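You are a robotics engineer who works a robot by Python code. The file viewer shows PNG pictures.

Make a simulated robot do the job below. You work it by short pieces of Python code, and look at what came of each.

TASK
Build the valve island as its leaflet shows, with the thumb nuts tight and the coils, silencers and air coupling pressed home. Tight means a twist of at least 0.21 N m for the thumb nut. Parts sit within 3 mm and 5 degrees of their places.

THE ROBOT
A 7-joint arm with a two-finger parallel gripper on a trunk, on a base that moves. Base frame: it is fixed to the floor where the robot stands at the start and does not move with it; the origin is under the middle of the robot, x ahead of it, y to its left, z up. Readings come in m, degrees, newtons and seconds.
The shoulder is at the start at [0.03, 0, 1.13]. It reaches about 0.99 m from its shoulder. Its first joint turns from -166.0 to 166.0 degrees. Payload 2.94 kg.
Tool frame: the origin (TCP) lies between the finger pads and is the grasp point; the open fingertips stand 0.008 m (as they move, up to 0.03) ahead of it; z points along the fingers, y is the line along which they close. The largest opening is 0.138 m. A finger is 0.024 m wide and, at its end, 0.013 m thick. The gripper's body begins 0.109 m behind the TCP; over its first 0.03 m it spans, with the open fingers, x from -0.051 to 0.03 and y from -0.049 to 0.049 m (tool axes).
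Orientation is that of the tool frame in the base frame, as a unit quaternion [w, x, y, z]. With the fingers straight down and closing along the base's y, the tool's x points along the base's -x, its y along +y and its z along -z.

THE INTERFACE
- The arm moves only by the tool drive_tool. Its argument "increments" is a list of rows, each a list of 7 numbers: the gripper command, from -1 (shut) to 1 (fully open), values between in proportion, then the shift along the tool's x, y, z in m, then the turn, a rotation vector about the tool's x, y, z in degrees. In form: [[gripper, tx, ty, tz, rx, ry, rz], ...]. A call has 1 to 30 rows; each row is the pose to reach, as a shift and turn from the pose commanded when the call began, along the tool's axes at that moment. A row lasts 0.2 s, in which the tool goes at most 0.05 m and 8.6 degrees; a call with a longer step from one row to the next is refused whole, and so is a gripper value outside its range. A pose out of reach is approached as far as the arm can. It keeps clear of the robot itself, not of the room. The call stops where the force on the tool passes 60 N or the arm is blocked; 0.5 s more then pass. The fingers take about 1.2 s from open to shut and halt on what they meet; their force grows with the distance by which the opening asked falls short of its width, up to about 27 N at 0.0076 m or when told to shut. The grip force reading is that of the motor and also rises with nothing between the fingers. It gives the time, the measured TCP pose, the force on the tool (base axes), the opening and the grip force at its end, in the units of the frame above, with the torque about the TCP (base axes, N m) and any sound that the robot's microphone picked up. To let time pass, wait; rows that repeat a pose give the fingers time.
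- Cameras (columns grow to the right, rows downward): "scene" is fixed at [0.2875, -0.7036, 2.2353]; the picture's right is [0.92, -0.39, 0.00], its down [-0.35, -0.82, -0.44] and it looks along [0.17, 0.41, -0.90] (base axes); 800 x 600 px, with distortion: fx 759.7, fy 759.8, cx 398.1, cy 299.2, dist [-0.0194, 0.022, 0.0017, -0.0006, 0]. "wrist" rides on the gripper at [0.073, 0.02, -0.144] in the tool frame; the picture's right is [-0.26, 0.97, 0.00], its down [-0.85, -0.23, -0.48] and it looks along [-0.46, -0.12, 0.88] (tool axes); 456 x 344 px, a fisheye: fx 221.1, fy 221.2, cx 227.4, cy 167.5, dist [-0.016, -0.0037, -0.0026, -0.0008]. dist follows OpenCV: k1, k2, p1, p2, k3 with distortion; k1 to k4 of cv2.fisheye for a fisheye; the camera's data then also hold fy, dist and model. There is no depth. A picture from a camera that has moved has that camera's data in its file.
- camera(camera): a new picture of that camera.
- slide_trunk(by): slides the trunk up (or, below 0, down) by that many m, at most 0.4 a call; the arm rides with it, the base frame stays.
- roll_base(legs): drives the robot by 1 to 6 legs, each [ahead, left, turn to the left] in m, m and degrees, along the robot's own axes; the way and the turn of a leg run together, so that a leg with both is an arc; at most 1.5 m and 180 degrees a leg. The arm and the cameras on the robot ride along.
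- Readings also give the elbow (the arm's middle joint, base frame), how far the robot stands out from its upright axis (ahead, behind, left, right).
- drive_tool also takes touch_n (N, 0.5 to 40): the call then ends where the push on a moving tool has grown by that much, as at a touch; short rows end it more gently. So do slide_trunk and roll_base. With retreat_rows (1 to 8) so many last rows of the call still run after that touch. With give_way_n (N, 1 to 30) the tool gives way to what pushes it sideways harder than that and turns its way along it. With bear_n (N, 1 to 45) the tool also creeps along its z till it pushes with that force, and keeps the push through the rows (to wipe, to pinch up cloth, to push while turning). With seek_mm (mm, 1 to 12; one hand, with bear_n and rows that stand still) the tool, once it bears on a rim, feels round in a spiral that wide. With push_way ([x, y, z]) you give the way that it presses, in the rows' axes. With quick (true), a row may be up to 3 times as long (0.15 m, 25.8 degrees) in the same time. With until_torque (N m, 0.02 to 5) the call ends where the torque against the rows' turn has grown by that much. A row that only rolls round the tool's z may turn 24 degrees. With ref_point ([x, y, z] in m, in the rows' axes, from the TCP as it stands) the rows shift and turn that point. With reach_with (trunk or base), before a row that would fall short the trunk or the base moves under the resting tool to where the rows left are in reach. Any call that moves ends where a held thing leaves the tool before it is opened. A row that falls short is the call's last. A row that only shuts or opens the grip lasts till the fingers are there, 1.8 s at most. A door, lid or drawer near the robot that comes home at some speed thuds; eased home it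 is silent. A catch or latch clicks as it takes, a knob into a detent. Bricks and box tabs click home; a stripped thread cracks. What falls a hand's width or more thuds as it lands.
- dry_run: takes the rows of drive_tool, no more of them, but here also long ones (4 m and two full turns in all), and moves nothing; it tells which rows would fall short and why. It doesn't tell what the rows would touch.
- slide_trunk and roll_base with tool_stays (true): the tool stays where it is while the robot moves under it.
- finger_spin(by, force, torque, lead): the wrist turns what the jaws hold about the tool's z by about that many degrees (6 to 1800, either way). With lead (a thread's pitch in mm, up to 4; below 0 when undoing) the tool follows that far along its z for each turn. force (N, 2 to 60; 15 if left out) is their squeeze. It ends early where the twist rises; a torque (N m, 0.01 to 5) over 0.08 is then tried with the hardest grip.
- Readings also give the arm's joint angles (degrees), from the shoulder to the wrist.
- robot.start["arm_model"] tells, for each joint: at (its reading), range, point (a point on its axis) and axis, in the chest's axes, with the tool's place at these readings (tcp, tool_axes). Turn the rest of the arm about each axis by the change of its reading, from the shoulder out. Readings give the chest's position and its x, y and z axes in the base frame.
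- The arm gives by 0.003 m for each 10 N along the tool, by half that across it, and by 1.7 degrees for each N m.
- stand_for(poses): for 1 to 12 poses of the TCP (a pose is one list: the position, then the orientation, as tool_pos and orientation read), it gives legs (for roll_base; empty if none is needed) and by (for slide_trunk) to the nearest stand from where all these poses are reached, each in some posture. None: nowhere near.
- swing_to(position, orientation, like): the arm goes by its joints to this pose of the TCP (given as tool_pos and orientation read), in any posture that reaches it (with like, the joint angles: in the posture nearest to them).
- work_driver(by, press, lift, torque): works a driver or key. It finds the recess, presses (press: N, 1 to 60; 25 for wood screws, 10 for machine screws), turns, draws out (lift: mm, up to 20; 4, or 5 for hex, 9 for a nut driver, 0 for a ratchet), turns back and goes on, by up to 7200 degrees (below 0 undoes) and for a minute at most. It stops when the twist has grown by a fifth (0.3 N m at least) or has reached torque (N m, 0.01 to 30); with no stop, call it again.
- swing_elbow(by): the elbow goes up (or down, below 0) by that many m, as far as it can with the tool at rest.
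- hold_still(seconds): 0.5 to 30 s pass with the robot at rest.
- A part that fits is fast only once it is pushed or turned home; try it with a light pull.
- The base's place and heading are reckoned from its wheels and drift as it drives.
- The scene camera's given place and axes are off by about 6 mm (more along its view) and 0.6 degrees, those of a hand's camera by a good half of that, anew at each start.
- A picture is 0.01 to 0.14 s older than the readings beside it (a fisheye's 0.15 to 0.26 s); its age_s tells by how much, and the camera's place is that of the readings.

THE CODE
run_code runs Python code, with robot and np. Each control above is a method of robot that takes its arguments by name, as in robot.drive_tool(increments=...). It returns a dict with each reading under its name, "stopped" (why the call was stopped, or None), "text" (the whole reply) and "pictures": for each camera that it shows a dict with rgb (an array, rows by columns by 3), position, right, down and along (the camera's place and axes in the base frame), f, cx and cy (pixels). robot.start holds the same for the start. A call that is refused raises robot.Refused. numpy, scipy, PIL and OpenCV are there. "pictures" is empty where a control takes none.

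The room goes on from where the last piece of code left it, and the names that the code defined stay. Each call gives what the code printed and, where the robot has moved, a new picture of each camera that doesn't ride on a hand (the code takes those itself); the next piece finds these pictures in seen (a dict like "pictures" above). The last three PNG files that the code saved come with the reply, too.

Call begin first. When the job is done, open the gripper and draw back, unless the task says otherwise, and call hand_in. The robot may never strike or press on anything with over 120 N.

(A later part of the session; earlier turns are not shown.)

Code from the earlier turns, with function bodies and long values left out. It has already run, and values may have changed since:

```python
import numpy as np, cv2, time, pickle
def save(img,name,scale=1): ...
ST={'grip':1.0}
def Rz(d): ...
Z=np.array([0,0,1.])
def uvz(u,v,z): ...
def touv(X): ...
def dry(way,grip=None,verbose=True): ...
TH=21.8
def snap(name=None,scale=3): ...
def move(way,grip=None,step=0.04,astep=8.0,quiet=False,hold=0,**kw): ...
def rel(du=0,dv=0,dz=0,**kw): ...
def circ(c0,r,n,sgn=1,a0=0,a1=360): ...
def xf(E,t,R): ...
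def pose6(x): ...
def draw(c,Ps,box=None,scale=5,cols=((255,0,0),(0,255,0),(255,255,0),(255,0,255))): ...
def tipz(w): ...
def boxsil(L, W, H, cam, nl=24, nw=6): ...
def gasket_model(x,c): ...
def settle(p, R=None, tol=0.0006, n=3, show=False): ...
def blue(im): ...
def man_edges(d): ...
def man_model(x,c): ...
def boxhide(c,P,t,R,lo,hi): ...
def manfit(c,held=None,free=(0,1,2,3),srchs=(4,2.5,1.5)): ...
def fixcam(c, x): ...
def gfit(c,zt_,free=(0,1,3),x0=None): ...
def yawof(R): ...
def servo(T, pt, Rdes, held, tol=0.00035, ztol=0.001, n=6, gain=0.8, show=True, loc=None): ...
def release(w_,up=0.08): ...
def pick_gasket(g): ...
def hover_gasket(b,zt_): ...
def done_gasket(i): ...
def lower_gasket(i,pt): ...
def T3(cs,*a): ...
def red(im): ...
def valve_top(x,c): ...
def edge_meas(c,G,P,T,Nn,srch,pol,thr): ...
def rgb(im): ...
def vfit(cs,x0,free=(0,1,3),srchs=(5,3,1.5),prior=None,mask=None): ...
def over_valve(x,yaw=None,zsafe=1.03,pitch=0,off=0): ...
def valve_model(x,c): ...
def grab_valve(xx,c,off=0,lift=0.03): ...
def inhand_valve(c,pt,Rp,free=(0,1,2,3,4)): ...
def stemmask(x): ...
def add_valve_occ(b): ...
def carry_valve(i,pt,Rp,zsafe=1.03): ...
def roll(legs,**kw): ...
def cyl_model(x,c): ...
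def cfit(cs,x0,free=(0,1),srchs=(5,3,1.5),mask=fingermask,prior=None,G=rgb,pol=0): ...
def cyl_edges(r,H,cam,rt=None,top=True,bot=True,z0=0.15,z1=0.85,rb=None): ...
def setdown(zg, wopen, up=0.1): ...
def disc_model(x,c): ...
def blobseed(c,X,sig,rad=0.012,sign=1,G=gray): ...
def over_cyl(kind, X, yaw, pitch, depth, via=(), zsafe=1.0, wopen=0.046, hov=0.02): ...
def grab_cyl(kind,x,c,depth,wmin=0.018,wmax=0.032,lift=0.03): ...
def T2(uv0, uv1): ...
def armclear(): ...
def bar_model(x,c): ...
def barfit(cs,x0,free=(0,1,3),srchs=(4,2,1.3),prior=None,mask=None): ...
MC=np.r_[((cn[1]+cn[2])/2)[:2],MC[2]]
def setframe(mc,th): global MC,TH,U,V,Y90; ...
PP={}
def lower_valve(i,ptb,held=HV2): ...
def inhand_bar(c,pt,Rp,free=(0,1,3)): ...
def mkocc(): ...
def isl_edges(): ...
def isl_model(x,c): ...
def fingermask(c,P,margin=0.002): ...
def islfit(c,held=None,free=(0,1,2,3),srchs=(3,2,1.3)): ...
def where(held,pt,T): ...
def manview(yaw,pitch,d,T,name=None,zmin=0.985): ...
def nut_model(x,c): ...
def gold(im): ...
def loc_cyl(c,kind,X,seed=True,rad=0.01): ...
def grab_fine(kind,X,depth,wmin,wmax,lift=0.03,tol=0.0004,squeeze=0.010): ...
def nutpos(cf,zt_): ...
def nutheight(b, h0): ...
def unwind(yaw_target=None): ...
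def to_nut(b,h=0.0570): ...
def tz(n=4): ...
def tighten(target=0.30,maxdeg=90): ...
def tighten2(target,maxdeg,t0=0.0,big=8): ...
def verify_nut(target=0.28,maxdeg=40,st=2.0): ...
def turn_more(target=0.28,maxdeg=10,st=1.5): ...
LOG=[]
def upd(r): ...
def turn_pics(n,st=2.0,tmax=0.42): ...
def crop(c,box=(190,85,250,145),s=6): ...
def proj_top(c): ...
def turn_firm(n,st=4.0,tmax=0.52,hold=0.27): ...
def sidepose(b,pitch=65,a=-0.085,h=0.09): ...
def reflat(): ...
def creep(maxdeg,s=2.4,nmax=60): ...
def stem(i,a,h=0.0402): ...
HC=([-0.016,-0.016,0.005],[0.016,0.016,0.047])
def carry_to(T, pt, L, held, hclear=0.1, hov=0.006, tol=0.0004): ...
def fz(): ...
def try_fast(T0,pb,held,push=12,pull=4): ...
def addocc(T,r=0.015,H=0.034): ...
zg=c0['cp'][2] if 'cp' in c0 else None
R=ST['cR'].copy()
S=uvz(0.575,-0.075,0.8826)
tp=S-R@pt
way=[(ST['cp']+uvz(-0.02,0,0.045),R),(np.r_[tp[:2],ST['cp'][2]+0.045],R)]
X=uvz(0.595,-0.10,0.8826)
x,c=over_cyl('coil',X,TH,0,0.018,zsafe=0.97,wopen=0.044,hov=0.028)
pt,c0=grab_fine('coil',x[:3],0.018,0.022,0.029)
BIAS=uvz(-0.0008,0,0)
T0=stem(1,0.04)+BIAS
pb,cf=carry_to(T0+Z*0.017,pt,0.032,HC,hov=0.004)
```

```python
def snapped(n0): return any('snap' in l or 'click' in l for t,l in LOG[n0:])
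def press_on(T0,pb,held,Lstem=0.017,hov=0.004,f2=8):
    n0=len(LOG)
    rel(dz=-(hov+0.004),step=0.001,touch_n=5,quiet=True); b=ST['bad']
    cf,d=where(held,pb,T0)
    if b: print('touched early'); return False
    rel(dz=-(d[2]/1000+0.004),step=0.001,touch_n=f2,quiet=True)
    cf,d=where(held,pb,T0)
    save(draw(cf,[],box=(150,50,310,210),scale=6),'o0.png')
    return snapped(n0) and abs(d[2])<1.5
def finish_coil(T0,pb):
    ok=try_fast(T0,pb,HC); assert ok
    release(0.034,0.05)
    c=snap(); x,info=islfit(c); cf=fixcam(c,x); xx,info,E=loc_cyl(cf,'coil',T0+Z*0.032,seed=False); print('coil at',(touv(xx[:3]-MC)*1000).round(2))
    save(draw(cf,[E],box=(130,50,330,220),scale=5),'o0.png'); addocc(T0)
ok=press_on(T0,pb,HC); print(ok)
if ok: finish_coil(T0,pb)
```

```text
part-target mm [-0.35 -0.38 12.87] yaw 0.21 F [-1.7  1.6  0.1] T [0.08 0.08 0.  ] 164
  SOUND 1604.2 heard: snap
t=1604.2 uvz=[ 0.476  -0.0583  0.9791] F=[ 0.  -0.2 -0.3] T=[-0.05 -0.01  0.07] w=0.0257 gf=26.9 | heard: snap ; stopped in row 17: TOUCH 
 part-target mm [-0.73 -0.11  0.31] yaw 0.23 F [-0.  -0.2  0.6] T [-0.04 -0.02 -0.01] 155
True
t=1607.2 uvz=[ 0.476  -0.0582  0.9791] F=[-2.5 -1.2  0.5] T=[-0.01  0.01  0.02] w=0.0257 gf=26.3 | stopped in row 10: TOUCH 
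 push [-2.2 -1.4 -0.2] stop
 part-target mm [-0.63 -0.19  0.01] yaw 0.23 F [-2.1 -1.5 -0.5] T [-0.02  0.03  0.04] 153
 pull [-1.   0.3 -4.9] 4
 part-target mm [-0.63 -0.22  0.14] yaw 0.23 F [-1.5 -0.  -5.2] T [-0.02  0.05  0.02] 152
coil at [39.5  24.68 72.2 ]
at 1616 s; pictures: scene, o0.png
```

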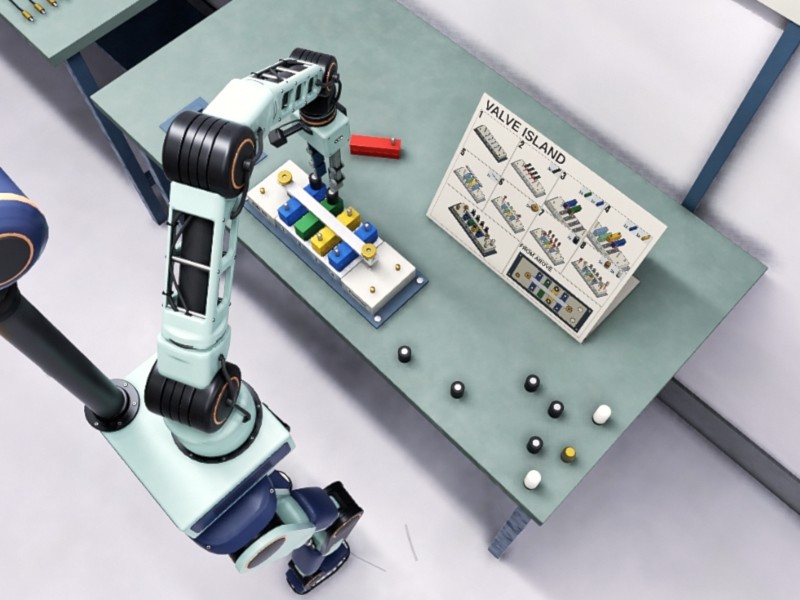

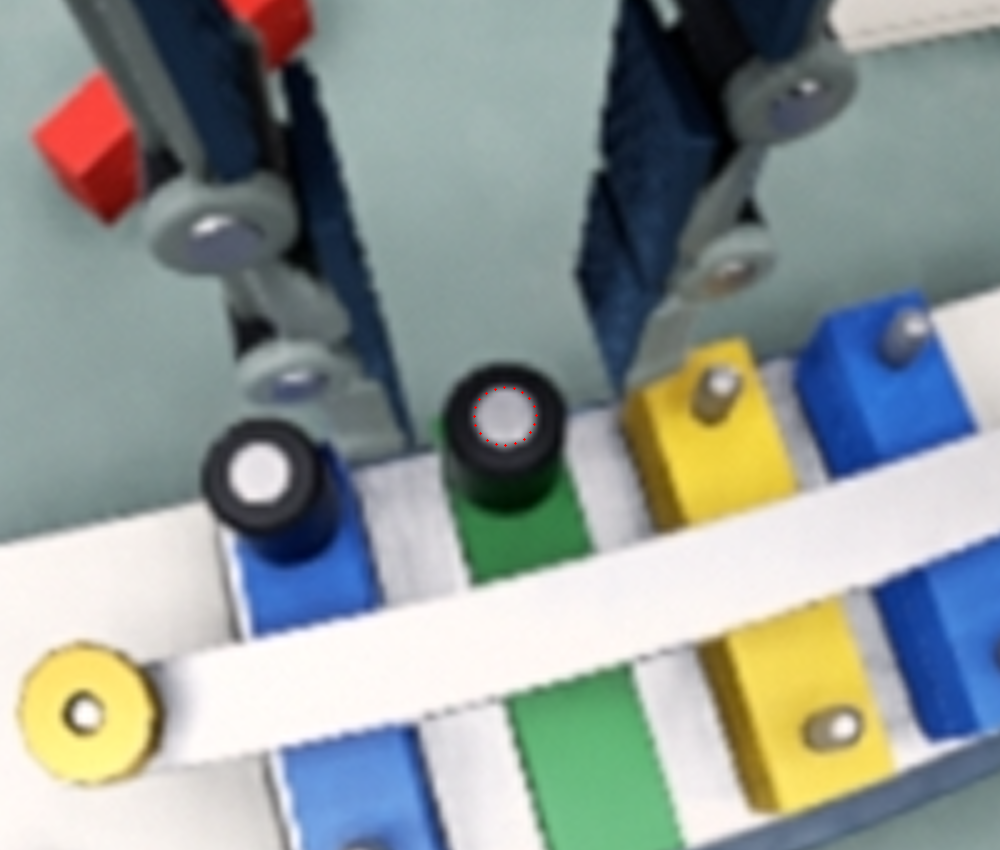

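```python
def fetch_coil(name,i,a,yaw=None,zsafe=1.04):
    global pt,c0,pb,cf,T0
    X=PP[name].copy(); X[2]=0.8826
    x,c=over_cyl('coil',X,TH if yaw is None else yaw,0,0.018,zsafe=zsafe,wopen=0.042,hov=0.028)
    assert np.linalg.norm(x[:3]-X)<0.009 and 0.0052<x[6]<0.007
    pt,c0=grab_fine('coil',x[:3],0.018,0.022,0.029)
    T0=stem(i,a)+BIAS
    pb,cf=carry_to(T0+Z*0.017,pt,0.032,HC,hov=0.004,hclear=0.105,tol=0.0005)
    save(draw(cf,[xf(circ([0,0,0],0.013,24,1),cf['P']+cf['Rt']@pb,Rz(TH))],box=(150,50,310,210),scale=5),'o2.png')
BIAS=uvz(-0.0012,0,0)
fetch_coil('C',2,0.04)
ok=press_on(T0,pb,HC); print(ok)
if ok: finish_coil(T0,pb)
```

```text
coil [ 0.3602 -0.3767  0.8826] [0.0061] in tool [-1.0367  3.8044 57.1063] 20 20 0.06
  q [ 0.33 -1.48 -0.4 ]
  q [ 1.05  0.13 -0.68]
  q [ 0.42 -0.54 -0.72]
  q [-0.23 -0.32  0.78]
t=1628.3 uvz=[ 0.3592 -0.3761  0.8947] F=[-0.6 -0.5  0.9] T=[-0.01  0.02 -0.08] w=0.0256 gf=27.0 | mean force: [0.19, -0.07, -0.07] 
top in tool [-0.14 -0.04 12.79] 20 0.09
lifted [-0.13 -0.04 12.79]
 e [-0.35 -0.76 -8.62] rot [-0.06  0.3  -0.27] fit [ 1.5 -0.7  0.4] 151 0.23
 e [-0.09 -0.11 -1.47] rot [-0.01 -0.2   0.04] fit [ 0.4  0.1 -0.1] 145 0.22
 part-target mm [-0.32 -0.41 15.63] yaw -0.03 F [-0.   0.4 -0.1] T [ 0.02 -0.02  0.01] 144
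  SOUND 1644.8 heard: snap
t=1644.8 uvz=[ 0.4754 -0.1079  0.9803] F=[0.9 1.3 0.9] T=[-0.02 -0.07  0.05] w=0.0256 gf=26.2 | heard: snap ; stopped in row 20: TOUCH 
 part-target mm [-0.01 -0.23  0.6 ] yaw -0.03 F [1.  0.5 0.4] T [-0.04 -0.05  0.02] 138
True
t=1647.7 uvz=[ 0.4756 -0.1079  0.9803] F=[-1.5 -1.2  1. ] T=[-0.05  0.01  0.02] w=0.0256 gf=26.8 | stopped in row 9: TOUCH 
 push [-1.3 -1.3  0. ] stop
 part-target mm [-0.03 -0.2   0.56] yaw -0.01 F [-0.2 -0.7 -0.2] T [-0.02  0.02  0.02] 141
 pull [-0.4  0.7 -5.5] 3
 part-target mm [-0.01 -0.3   0.52] yaw -0.05 F [-0.7 -0.3 -5.6] T [-0.02 -0.02 -0.01] 140
coil at [ 39.3  -24.92  72.2 ]
at 1656 s; pictures: scene, o1.png, o2.png, o0.png
```

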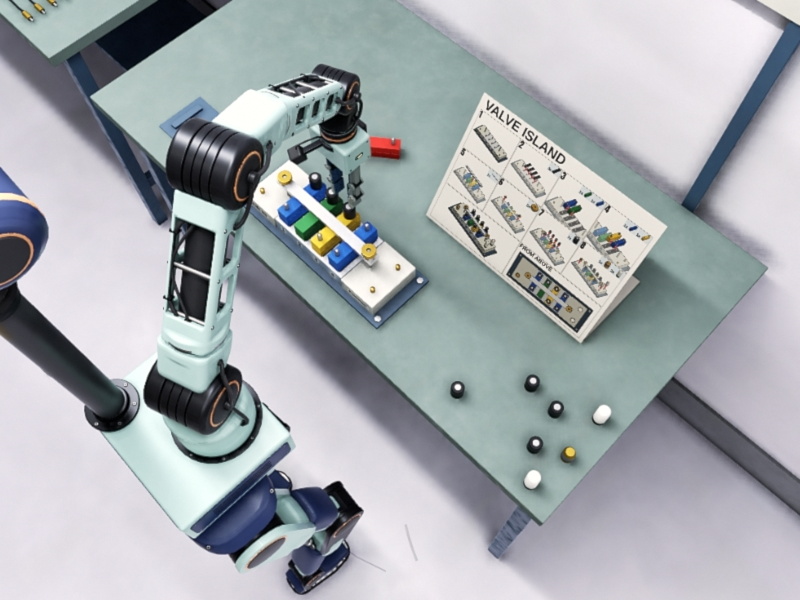

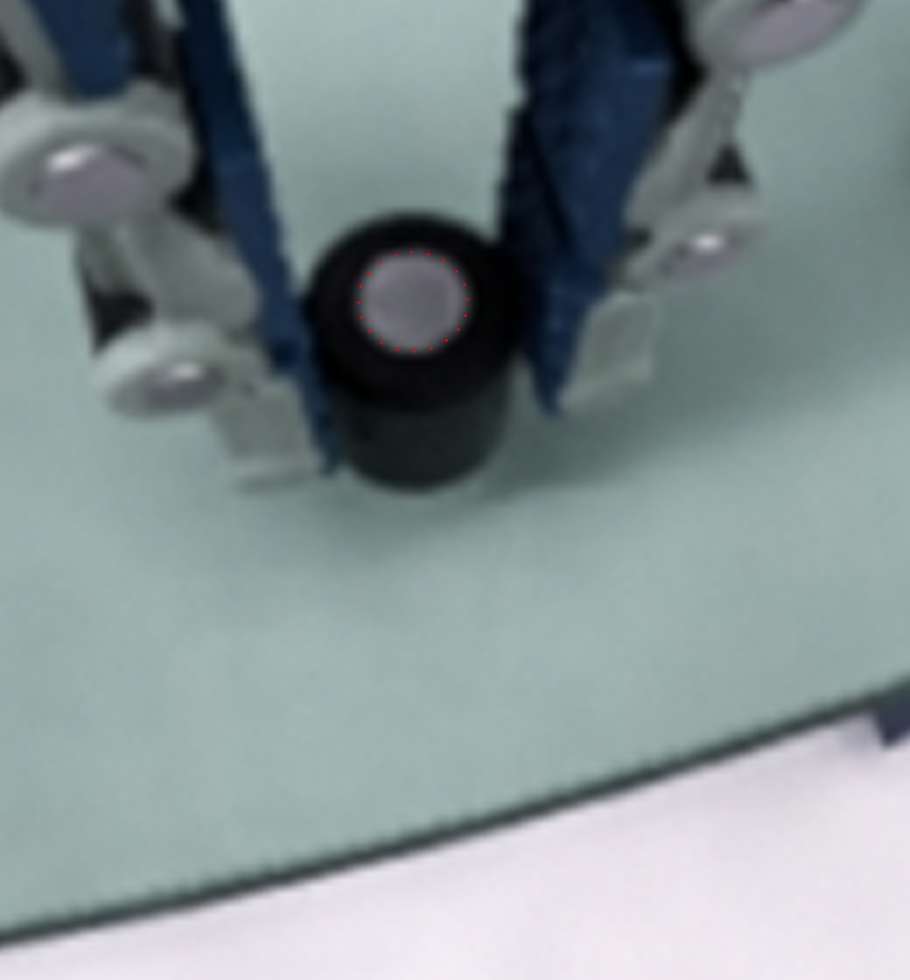

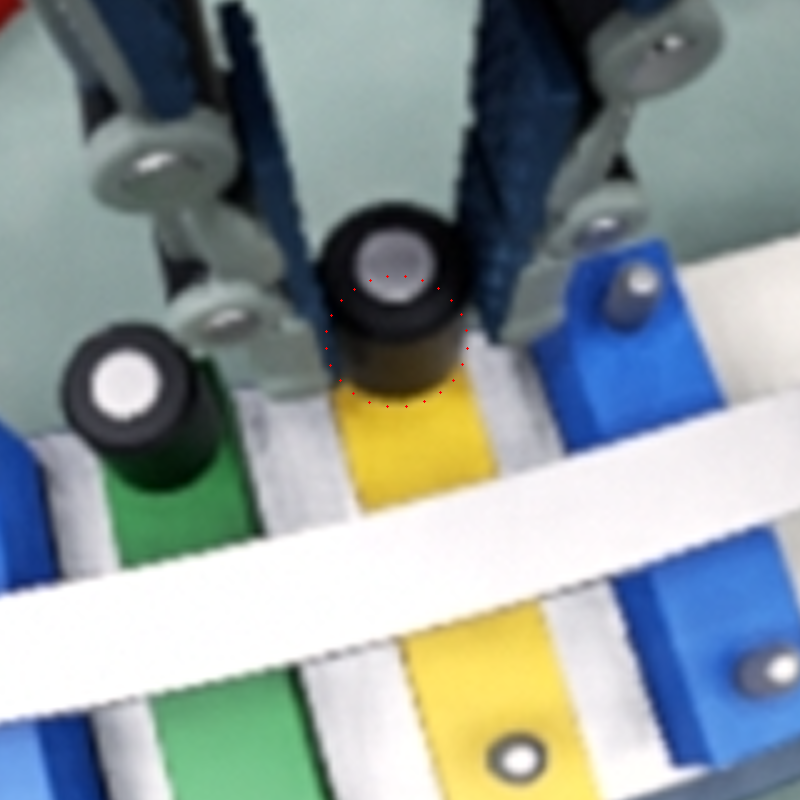

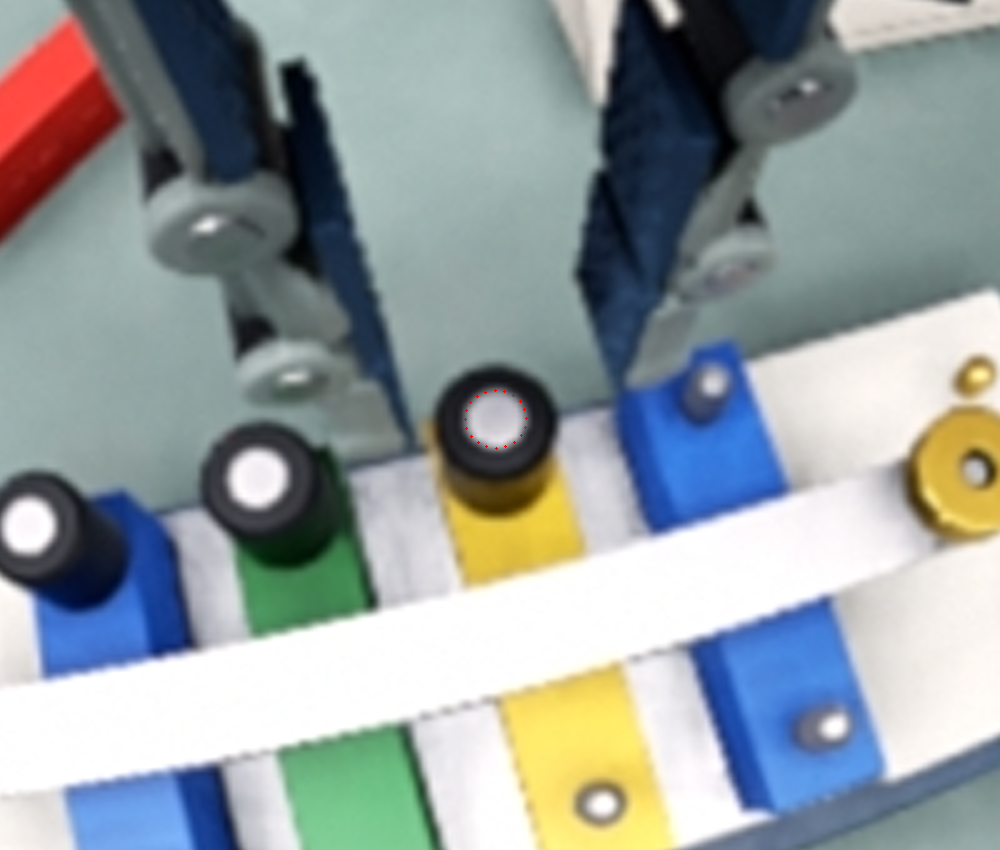

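```python
fetch_coil('D',3,0.04)
ok=press_on(T0,pb,HC); print(ok)
if ok: finish_coil(T0,pb)
```

```text
coil [ 0.3781 -0.4981  0.8826] [0.0062] in tool [-0.2988  1.2954 59.1354] 20 20 0.05
  q [-0.29 -0.57  0.19]
t=1665.8 uvz=[ 0.3789 -0.498   0.8946] F=[-0.9  0.  -0.2] T=[ 0.01  0.03 -0.01] w=0.0255 gf=26.5 | mean force: [-0.09, -0.34, 0.13] 
top in tool [-0.32  0.13 12.24] 20 0.1
lifted [-0.35  0.05 12.24]
 e [ 0.24  0.14 -8.97] rot [-0.04  0.    0.06] fit [0.5 0.1 0.4] 144 0.17
 e [ 0.28  0.21 -1.65] rot [-0.01 -0.03  0.07] fit [ 0.4 -1.   0.3] 146 0.14
 e [ 0.69 -1.03 -0.11] rot [-0.06 -0.04  0.08] fit [ 0.4 -0.4  0.3] 141 0.18
 e [-0.04 -0.33  0.14] rot [-0.02 -0.02  0.07] fit [ 0.4 -0.   0.8] 141 0.14
 part-target mm [-0.09 -0.31 12.73] yaw -0.07 F [-0.1  0.  -0.5] T [0.01 0.02 0.  ] 141
  SOUND 1684.5 heard: snap
t=1684.5 uvz=[ 0.4764 -0.1585  0.98  ] F=[-1.8 -2.3  0.7] T=[0.03 0.01 0.03] w=0.0255 gf=27.2 | heard: snap ; stopped in row 17: TOUCH 
 part-target mm [-0.02 -0.42  0.13] yaw -0.05 F [-1.  -2.2  0.2] T [-0.01  0.01  0.08] 130
True
t=1687.3 uvz=[ 0.4764 -0.1584  0.98  ] F=[-1.7 -1.9  0.8] T=[0.   0.01 0.02] w=0.0255 gf=27.0 | stopped in row 9: TOUCH 
 push [-1.7 -2.1 -0. ] stop
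 part-target mm [ 0.11 -0.29  0.07] yaw -0.03 F [-1.3 -1.9  0.3] T [ 0.03 -0.    0.  ] 130
 pull [-0.1 -1.  -5.5] 3
 part-target mm [ 0.03 -0.19  0.3 ] yaw -0.02 F [-0.2 -0.3 -6.2] T [ 0.01 -0.05  0.05] 128
coil at [ 39.29 -74.08  72.2 ]
at 1696 s; pictures: scene, o1.png, o2.png, o0.png
```

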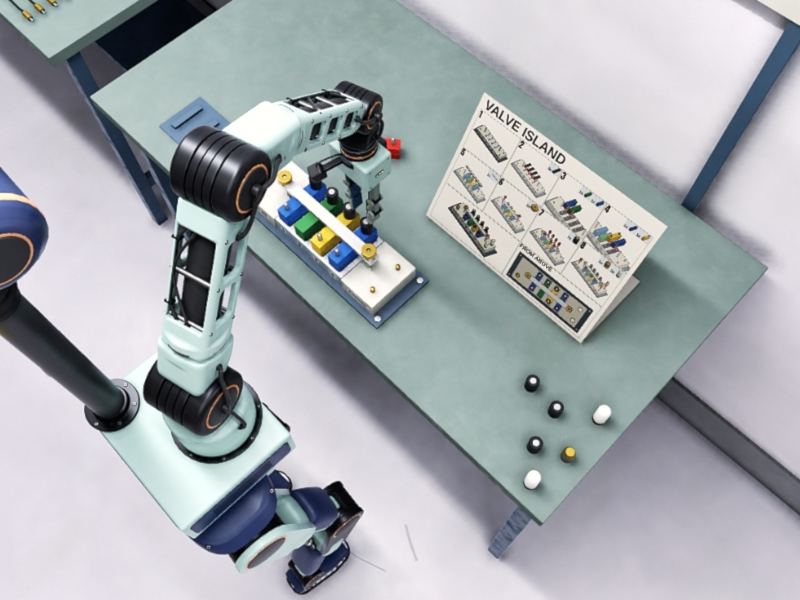

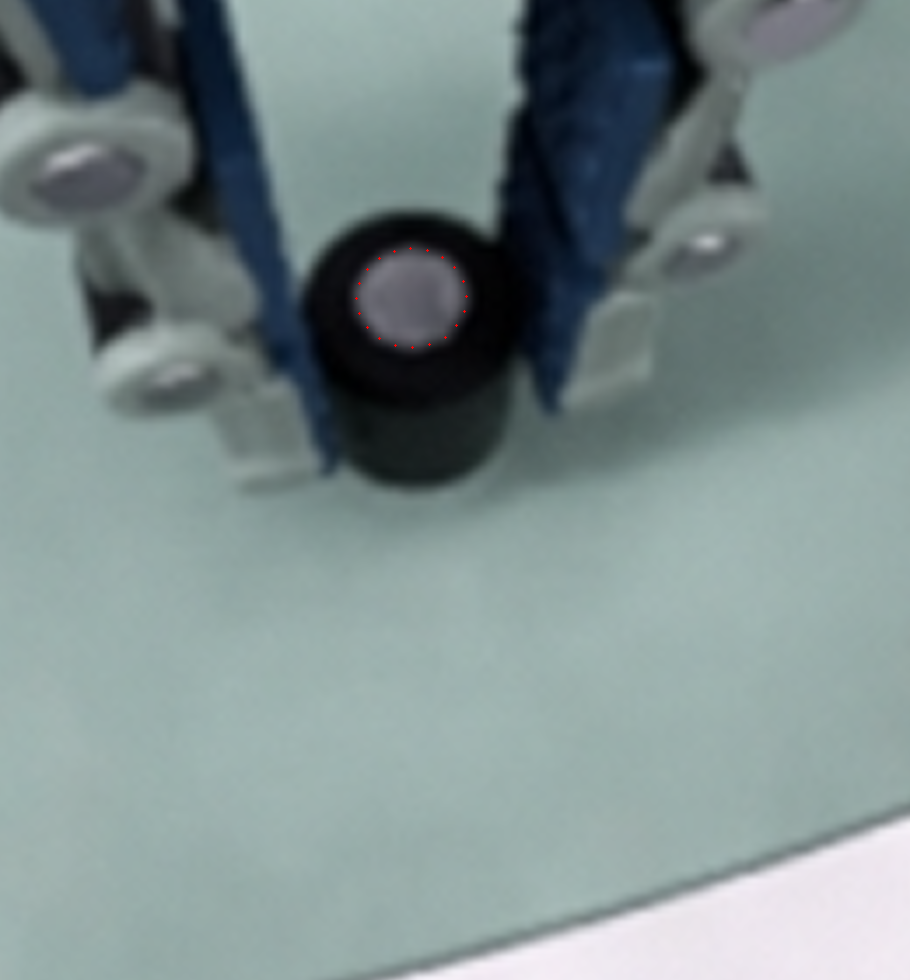

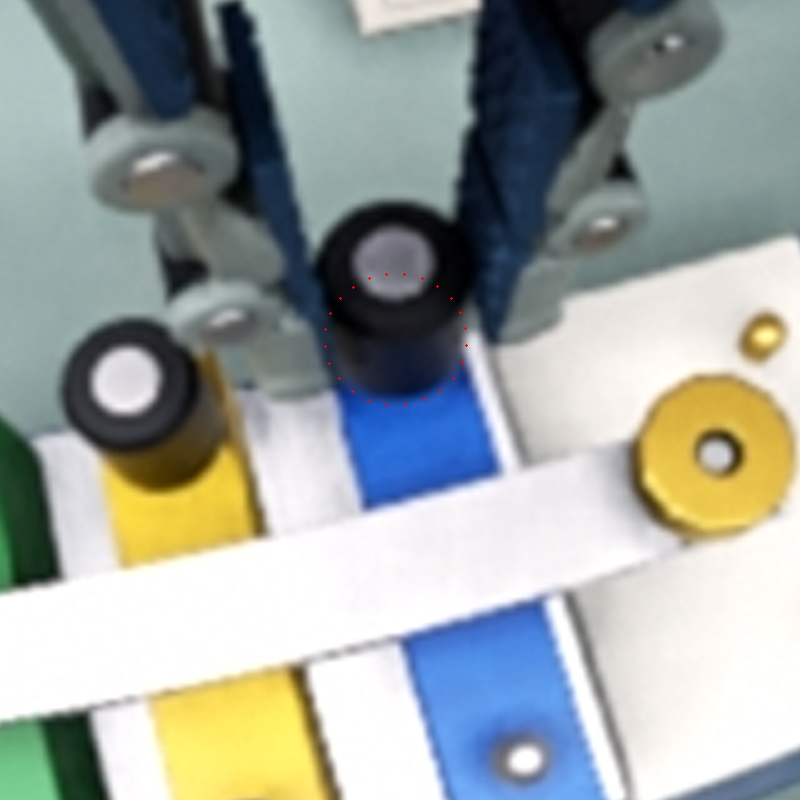

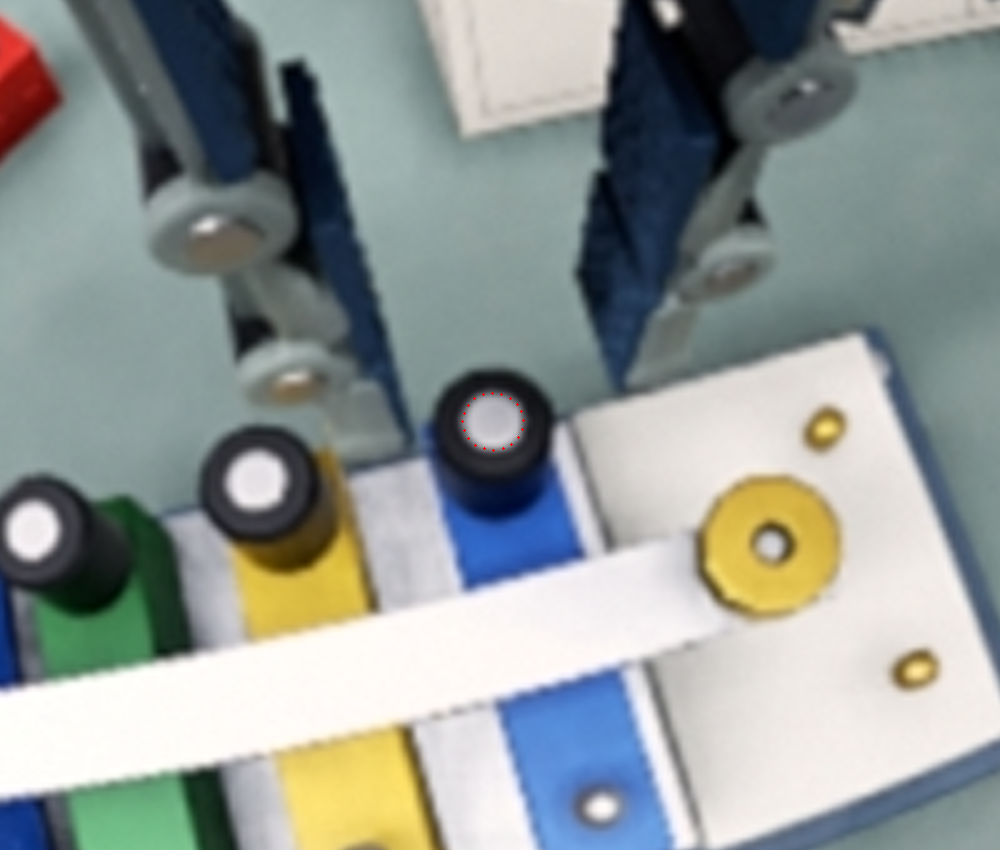

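```python
BIAS=uvz(-0.0008,0,0)
fetch_coil('G',0,-0.04,zsafe=1.05)
ok=press_on(T0,pb,HC); print(ok)
if ok: finish_coil(T0,pb)
```

```text
coil [ 0.4873 -0.5902  0.8826] [0.0061] in tool [-1.2964  4.65   58.7684] 20 20 0.07
  q [ 0.14 -0.6  -1.38]
t=1705.6 uvz=[ 0.4873 -0.5887  0.8925] F=[-0.1  0.   0.1] T=[ 0.    0.01 -0.02] w=0.0255 gf=26.9 | mean force: [0.1, -0.1, -0.05] 
top in tool [ 0.05  0.11 10.57] 20 0.05
lifted [ 0.07  0.08 10.57]
 e [-0.77  0.05 -9.11] rot [ 0.   -0.14  0.06] fit [0.3 0.2 1.1] 132 0.13
 e [-0.31  0.93 -2.39] rot [-0.02 -0.11  0.06] fit [0.  0.6 1.1] 127 0.13
 e [ 0.83 -0.43 -1.  ] rot [ 0.02 -0.14  0.06] fit [-0.5 -0.2  1.2] 126 0.11
 e [ 0.1   0.36 -0.96] rot [-0.05 -0.14  0.04] fit [-0.5  1.1  1.4] 128 0.15
 part-target mm [ 0.19  0.33 12.62] yaw -0.05 F [-1.3 -1.8 -0.2] T [-0.04  0.06 -0.01] 128
  SOUND 1725.8 heard: snap
t=1725.8 uvz=[ 0.3974 -0.0055  0.9788] F=[ 0.2 -0.4  0.3] T=[-0.01 -0.04 -0.01] w=0.0255 gf=26.9 | heard: snap ; stopped in row 17: TOUCH 
 part-target mm [-0.37  0.18  0.09] yaw -0.02 F [0.2 0.1 0.2] T [ 0.01 -0.    0.01] 121
True
t=1728.8 uvz=[ 0.3975 -0.0056  0.9788] F=[ 0.7 -0.3 -0.3] T=[ 0.04 -0.02  0.04] w=0.0255 gf=26.5 | stopped in row 10: TOUCH 
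 push [ 0.  -0.3  0. ] stop
 part-target mm [-0.39  0.17  0.11] yaw -0.0 F [ 0.   0.3 -0.3] T [ 0.01 -0.02  0.04] 122
 pull [-0.1  0.4 -5.3] 2
 part-target mm [-0.38  0.12  0.13] yaw 0.01 F [-0.5  0.3 -5.3] T [ 0.03 -0.    0.04] 122
coil at [-39.58  75.4   72.2 ]
at 1736 s; pictures: scene, o1.png, o2.png, o0.png
```

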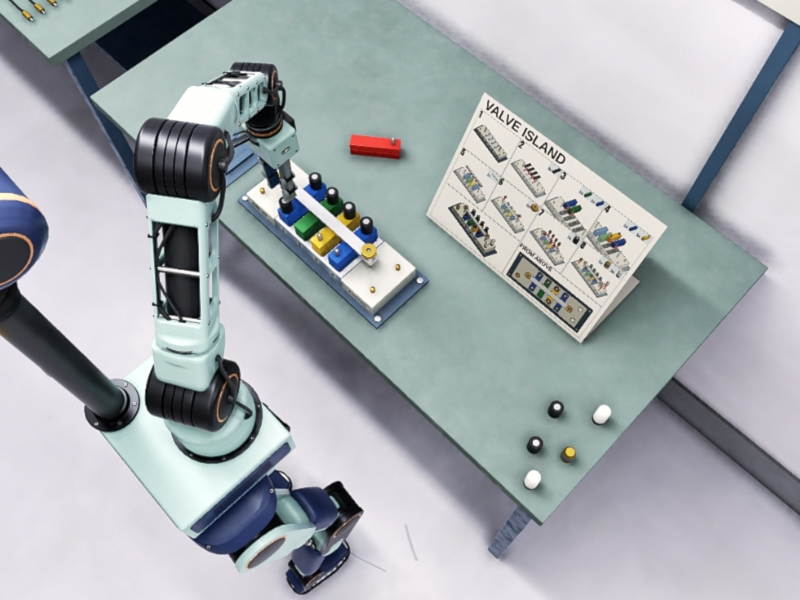

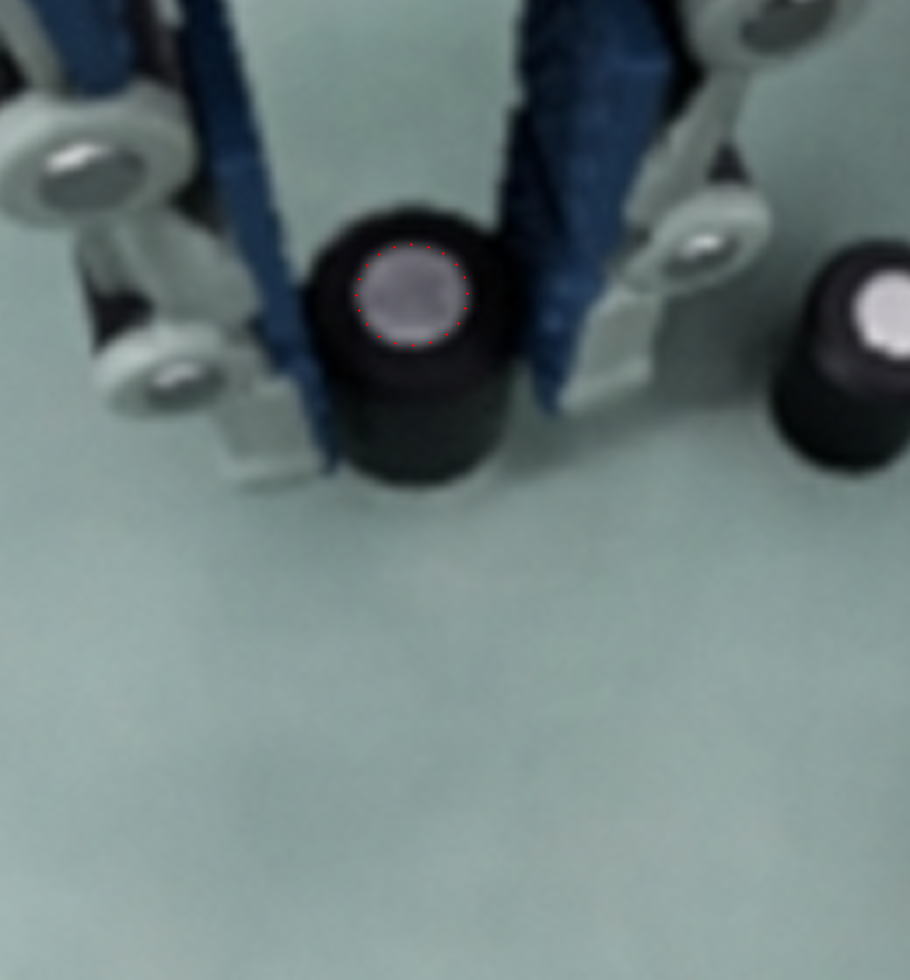

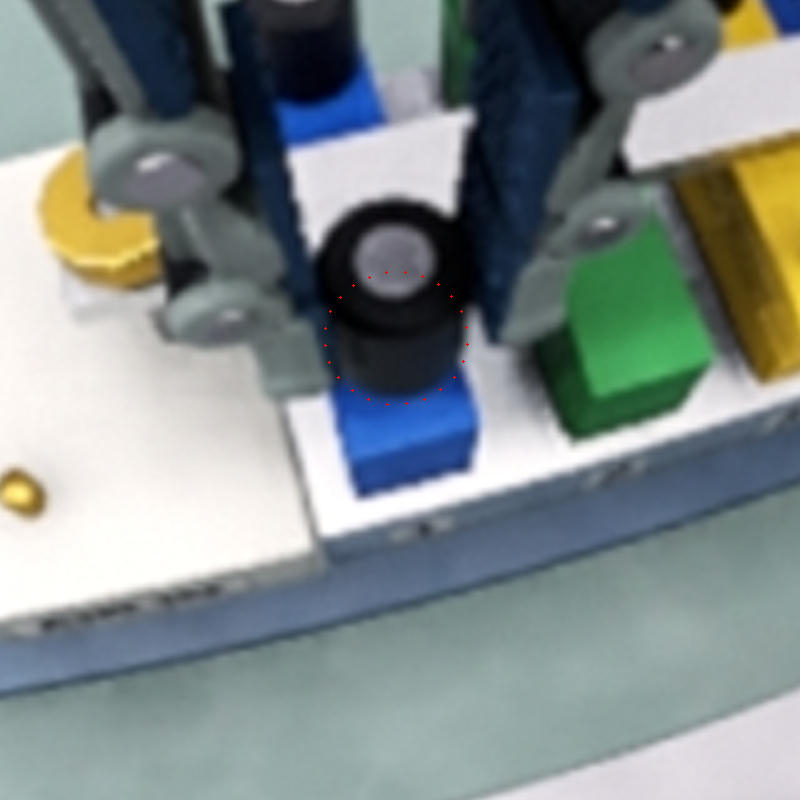

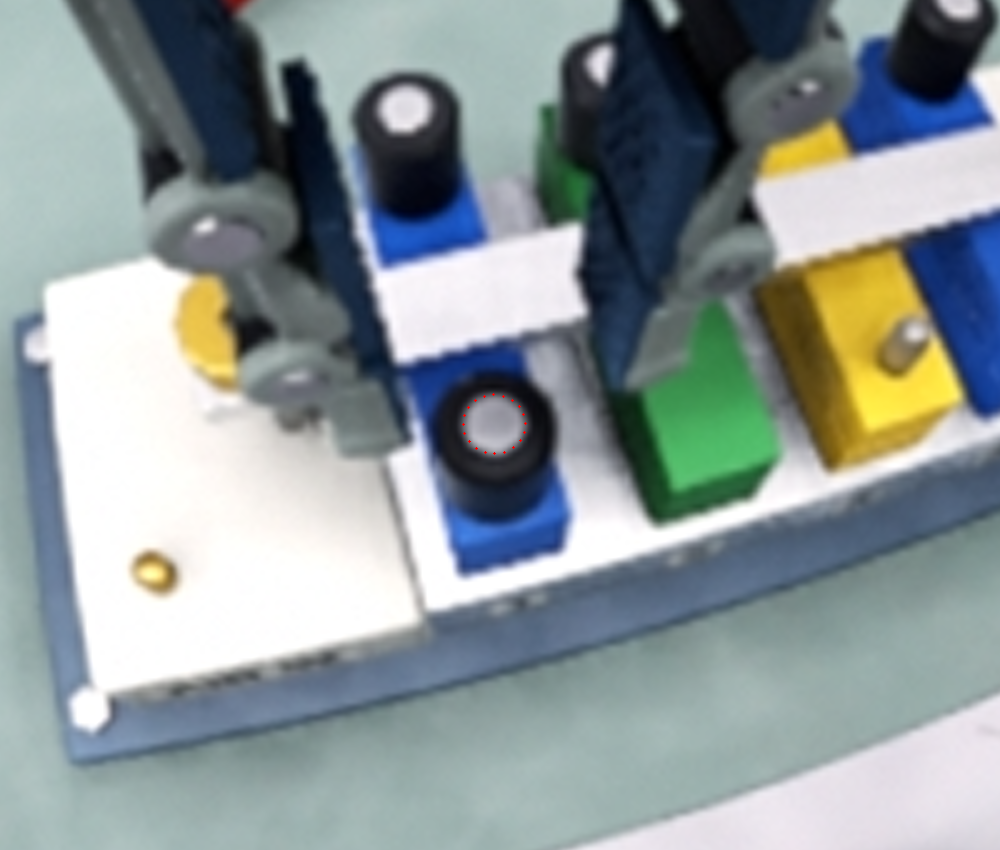

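```python
fetch_coil('E',2,-0.04,zsafe=1.05)
ok=press_on(T0,pb,HC); print(ok)
if ok: finish_coil(T0,pb)
```

```text
coil [ 0.479  -0.6543  0.8826] [0.0062] in tool [-0.3098  2.429  55.9505] 20 20 0.04
  q [-0.65 -0.32  1.82]
  q [-0.17  0.07  1.03]
t=1748.0 uvz=[ 0.4786 -0.6544  0.8951] F=[ 0.9 -0.7 -1.1] T=[0.02 0.01 0.02] w=0.0258 gf=26.8 | mean force: [0.02, -0.13, 0.02] 
top in tool [-0.2   0.01 12.98] 20 0.11
lifted [-0.2   0.03 12.98]
 e [-0.15  0.32 -8.36] rot [ 0.04 -0.03  0.02] fit [-0.3  0.1  0.6] 111 0.09
 e [ 0.54 -0.6  -1.49] rot [0.07 0.03 0.04] fit [-0.2  0.2  1. ] 109 0.11
 e [-0.96 -0.44 -0.39] rot [0.03 0.01 0.  ] fit [0.1 0.5 0.5] 108 0.12
 e [ 0.55 -0.76 -0.48] rot [0.14 0.   0.02] fit [ 0.2 -0.4  0.1] 108 0.11
 e [-0.31  0.18  0.88] rot [ 0.06 -0.02  0.06] fit [-0.6  0.2  0.5] 114 0.1
 part-target mm [-0.13 -0.07 14.81] yaw -0.04 F [1.6 1.1 3.3] T [ 0.04 -0.11 -0.01] 108
  SOUND 1768.5 heard: snap
t=1768.5 uvz=[ 0.3954 -0.1072  0.9808] F=[2.  2.5 0.8] T=[ 0.   -0.07  0.  ] w=0.0258 gf=27.3 | heard: snap ; stopped in row 17: TOUCH 
 part-target mm [0.11 0.08 0.27] yaw 0.01 F [2.1 1.9 0.3] T [ 0.04 -0.06  0.01] 101
True
t=1771.4 uvz=[ 0.3954 -0.1072  0.9807] F=[1.4 0.5 0.6] T=[ 0.06 -0.05  0.03] w=0.0258 gf=26.8 | stopped in row 9: TOUCH 
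 push [1.1 1.2 0.2] stop
 part-target mm [0.12 0.05 0.13] yaw 0.02 F [ 1.8  1.8 -0.1] T [ 0.09 -0.06  0.02] 101
 pull [ 2.4  1.9 -4.8] 3
 part-target mm [0.15 0.06 0.17] yaw 0.04 F [ 2.5  1.9 -5. ] T [ 0.07 -0.07 -0.03] 103
coil at [-40.41 -24.61  72.2 ]
at 1780 s; pictures: scene, o1.png, o2.png, o0.png
```

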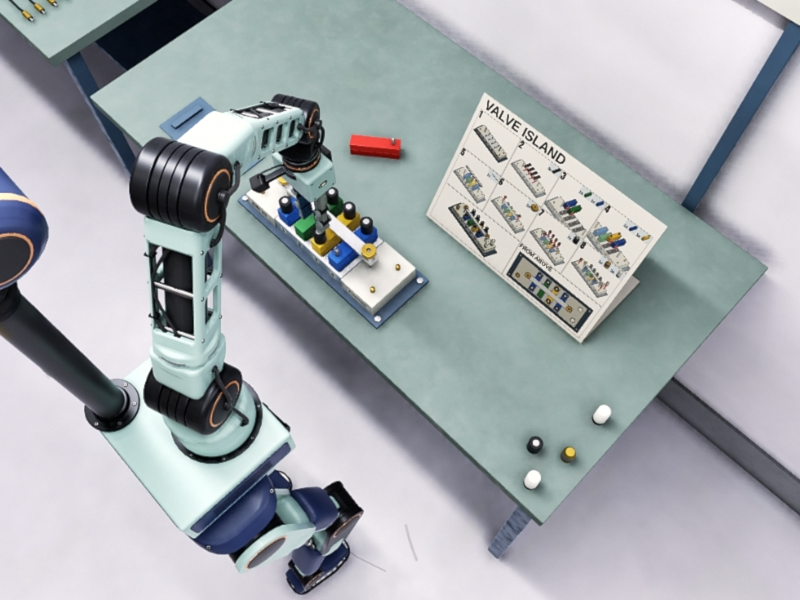

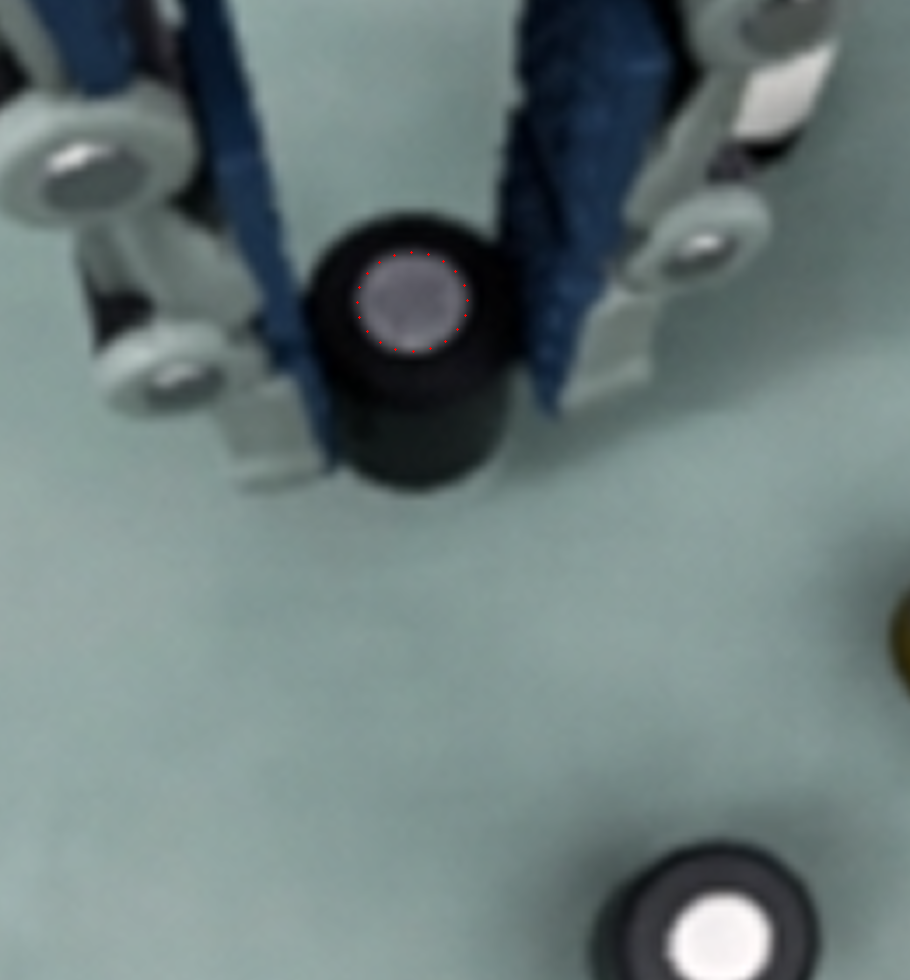

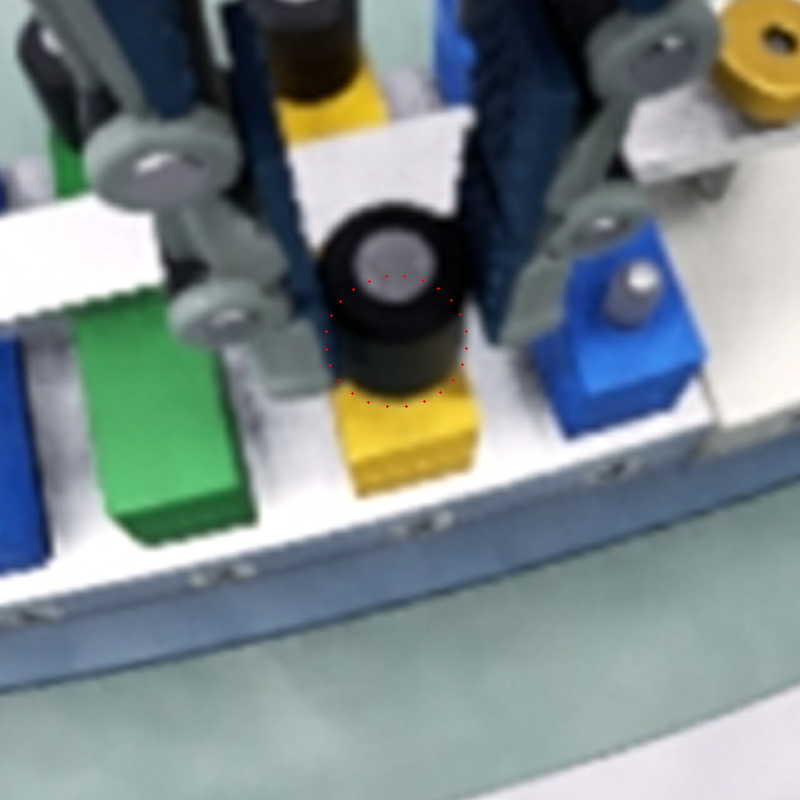

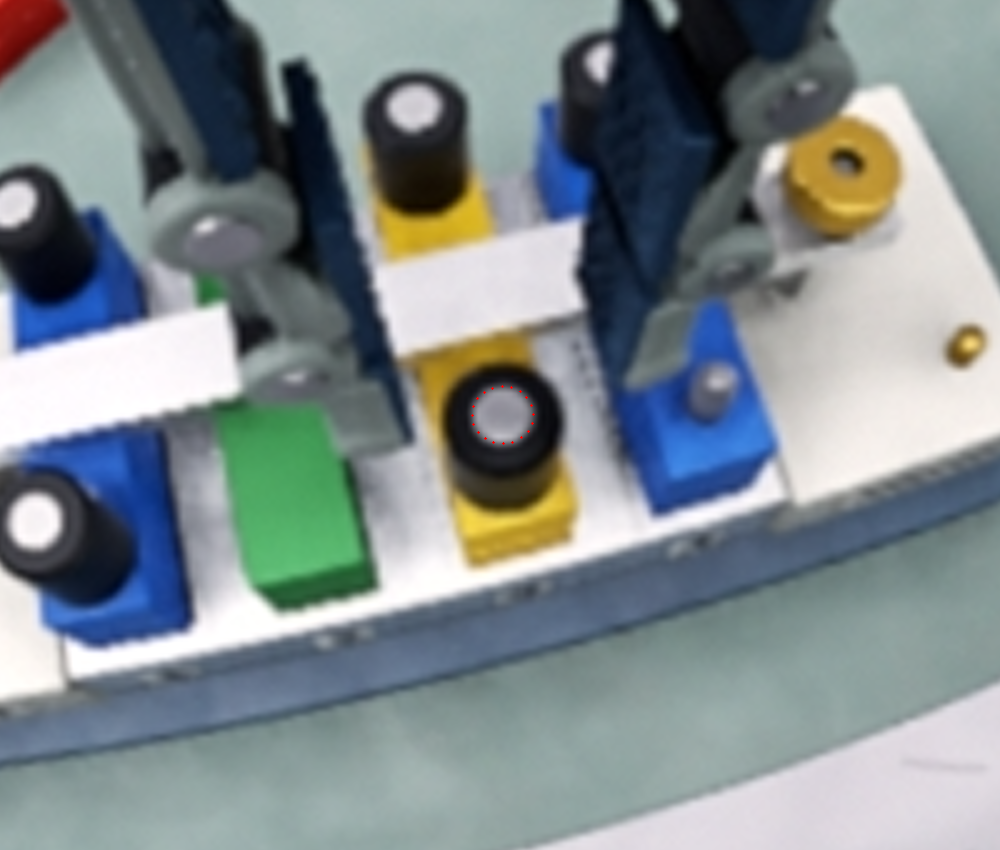

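```python
X=PP['F'].copy(); X[2]=0.8826
x,c=over_cyl('coil',X,TH-13,0,0.018,zsafe=1.05,wopen=0.040,hov=0.035)
save(draw(c,[],box=(130,30,380,260),scale=4),'o1.png')
```

```text
coil [ 0.4003 -0.6715  0.8826] [0.0061] in tool [-2.7491  1.2808 64.3764] 20 20 0.08
at 1785 s; pictures: scene, o0.png, o1.png
```

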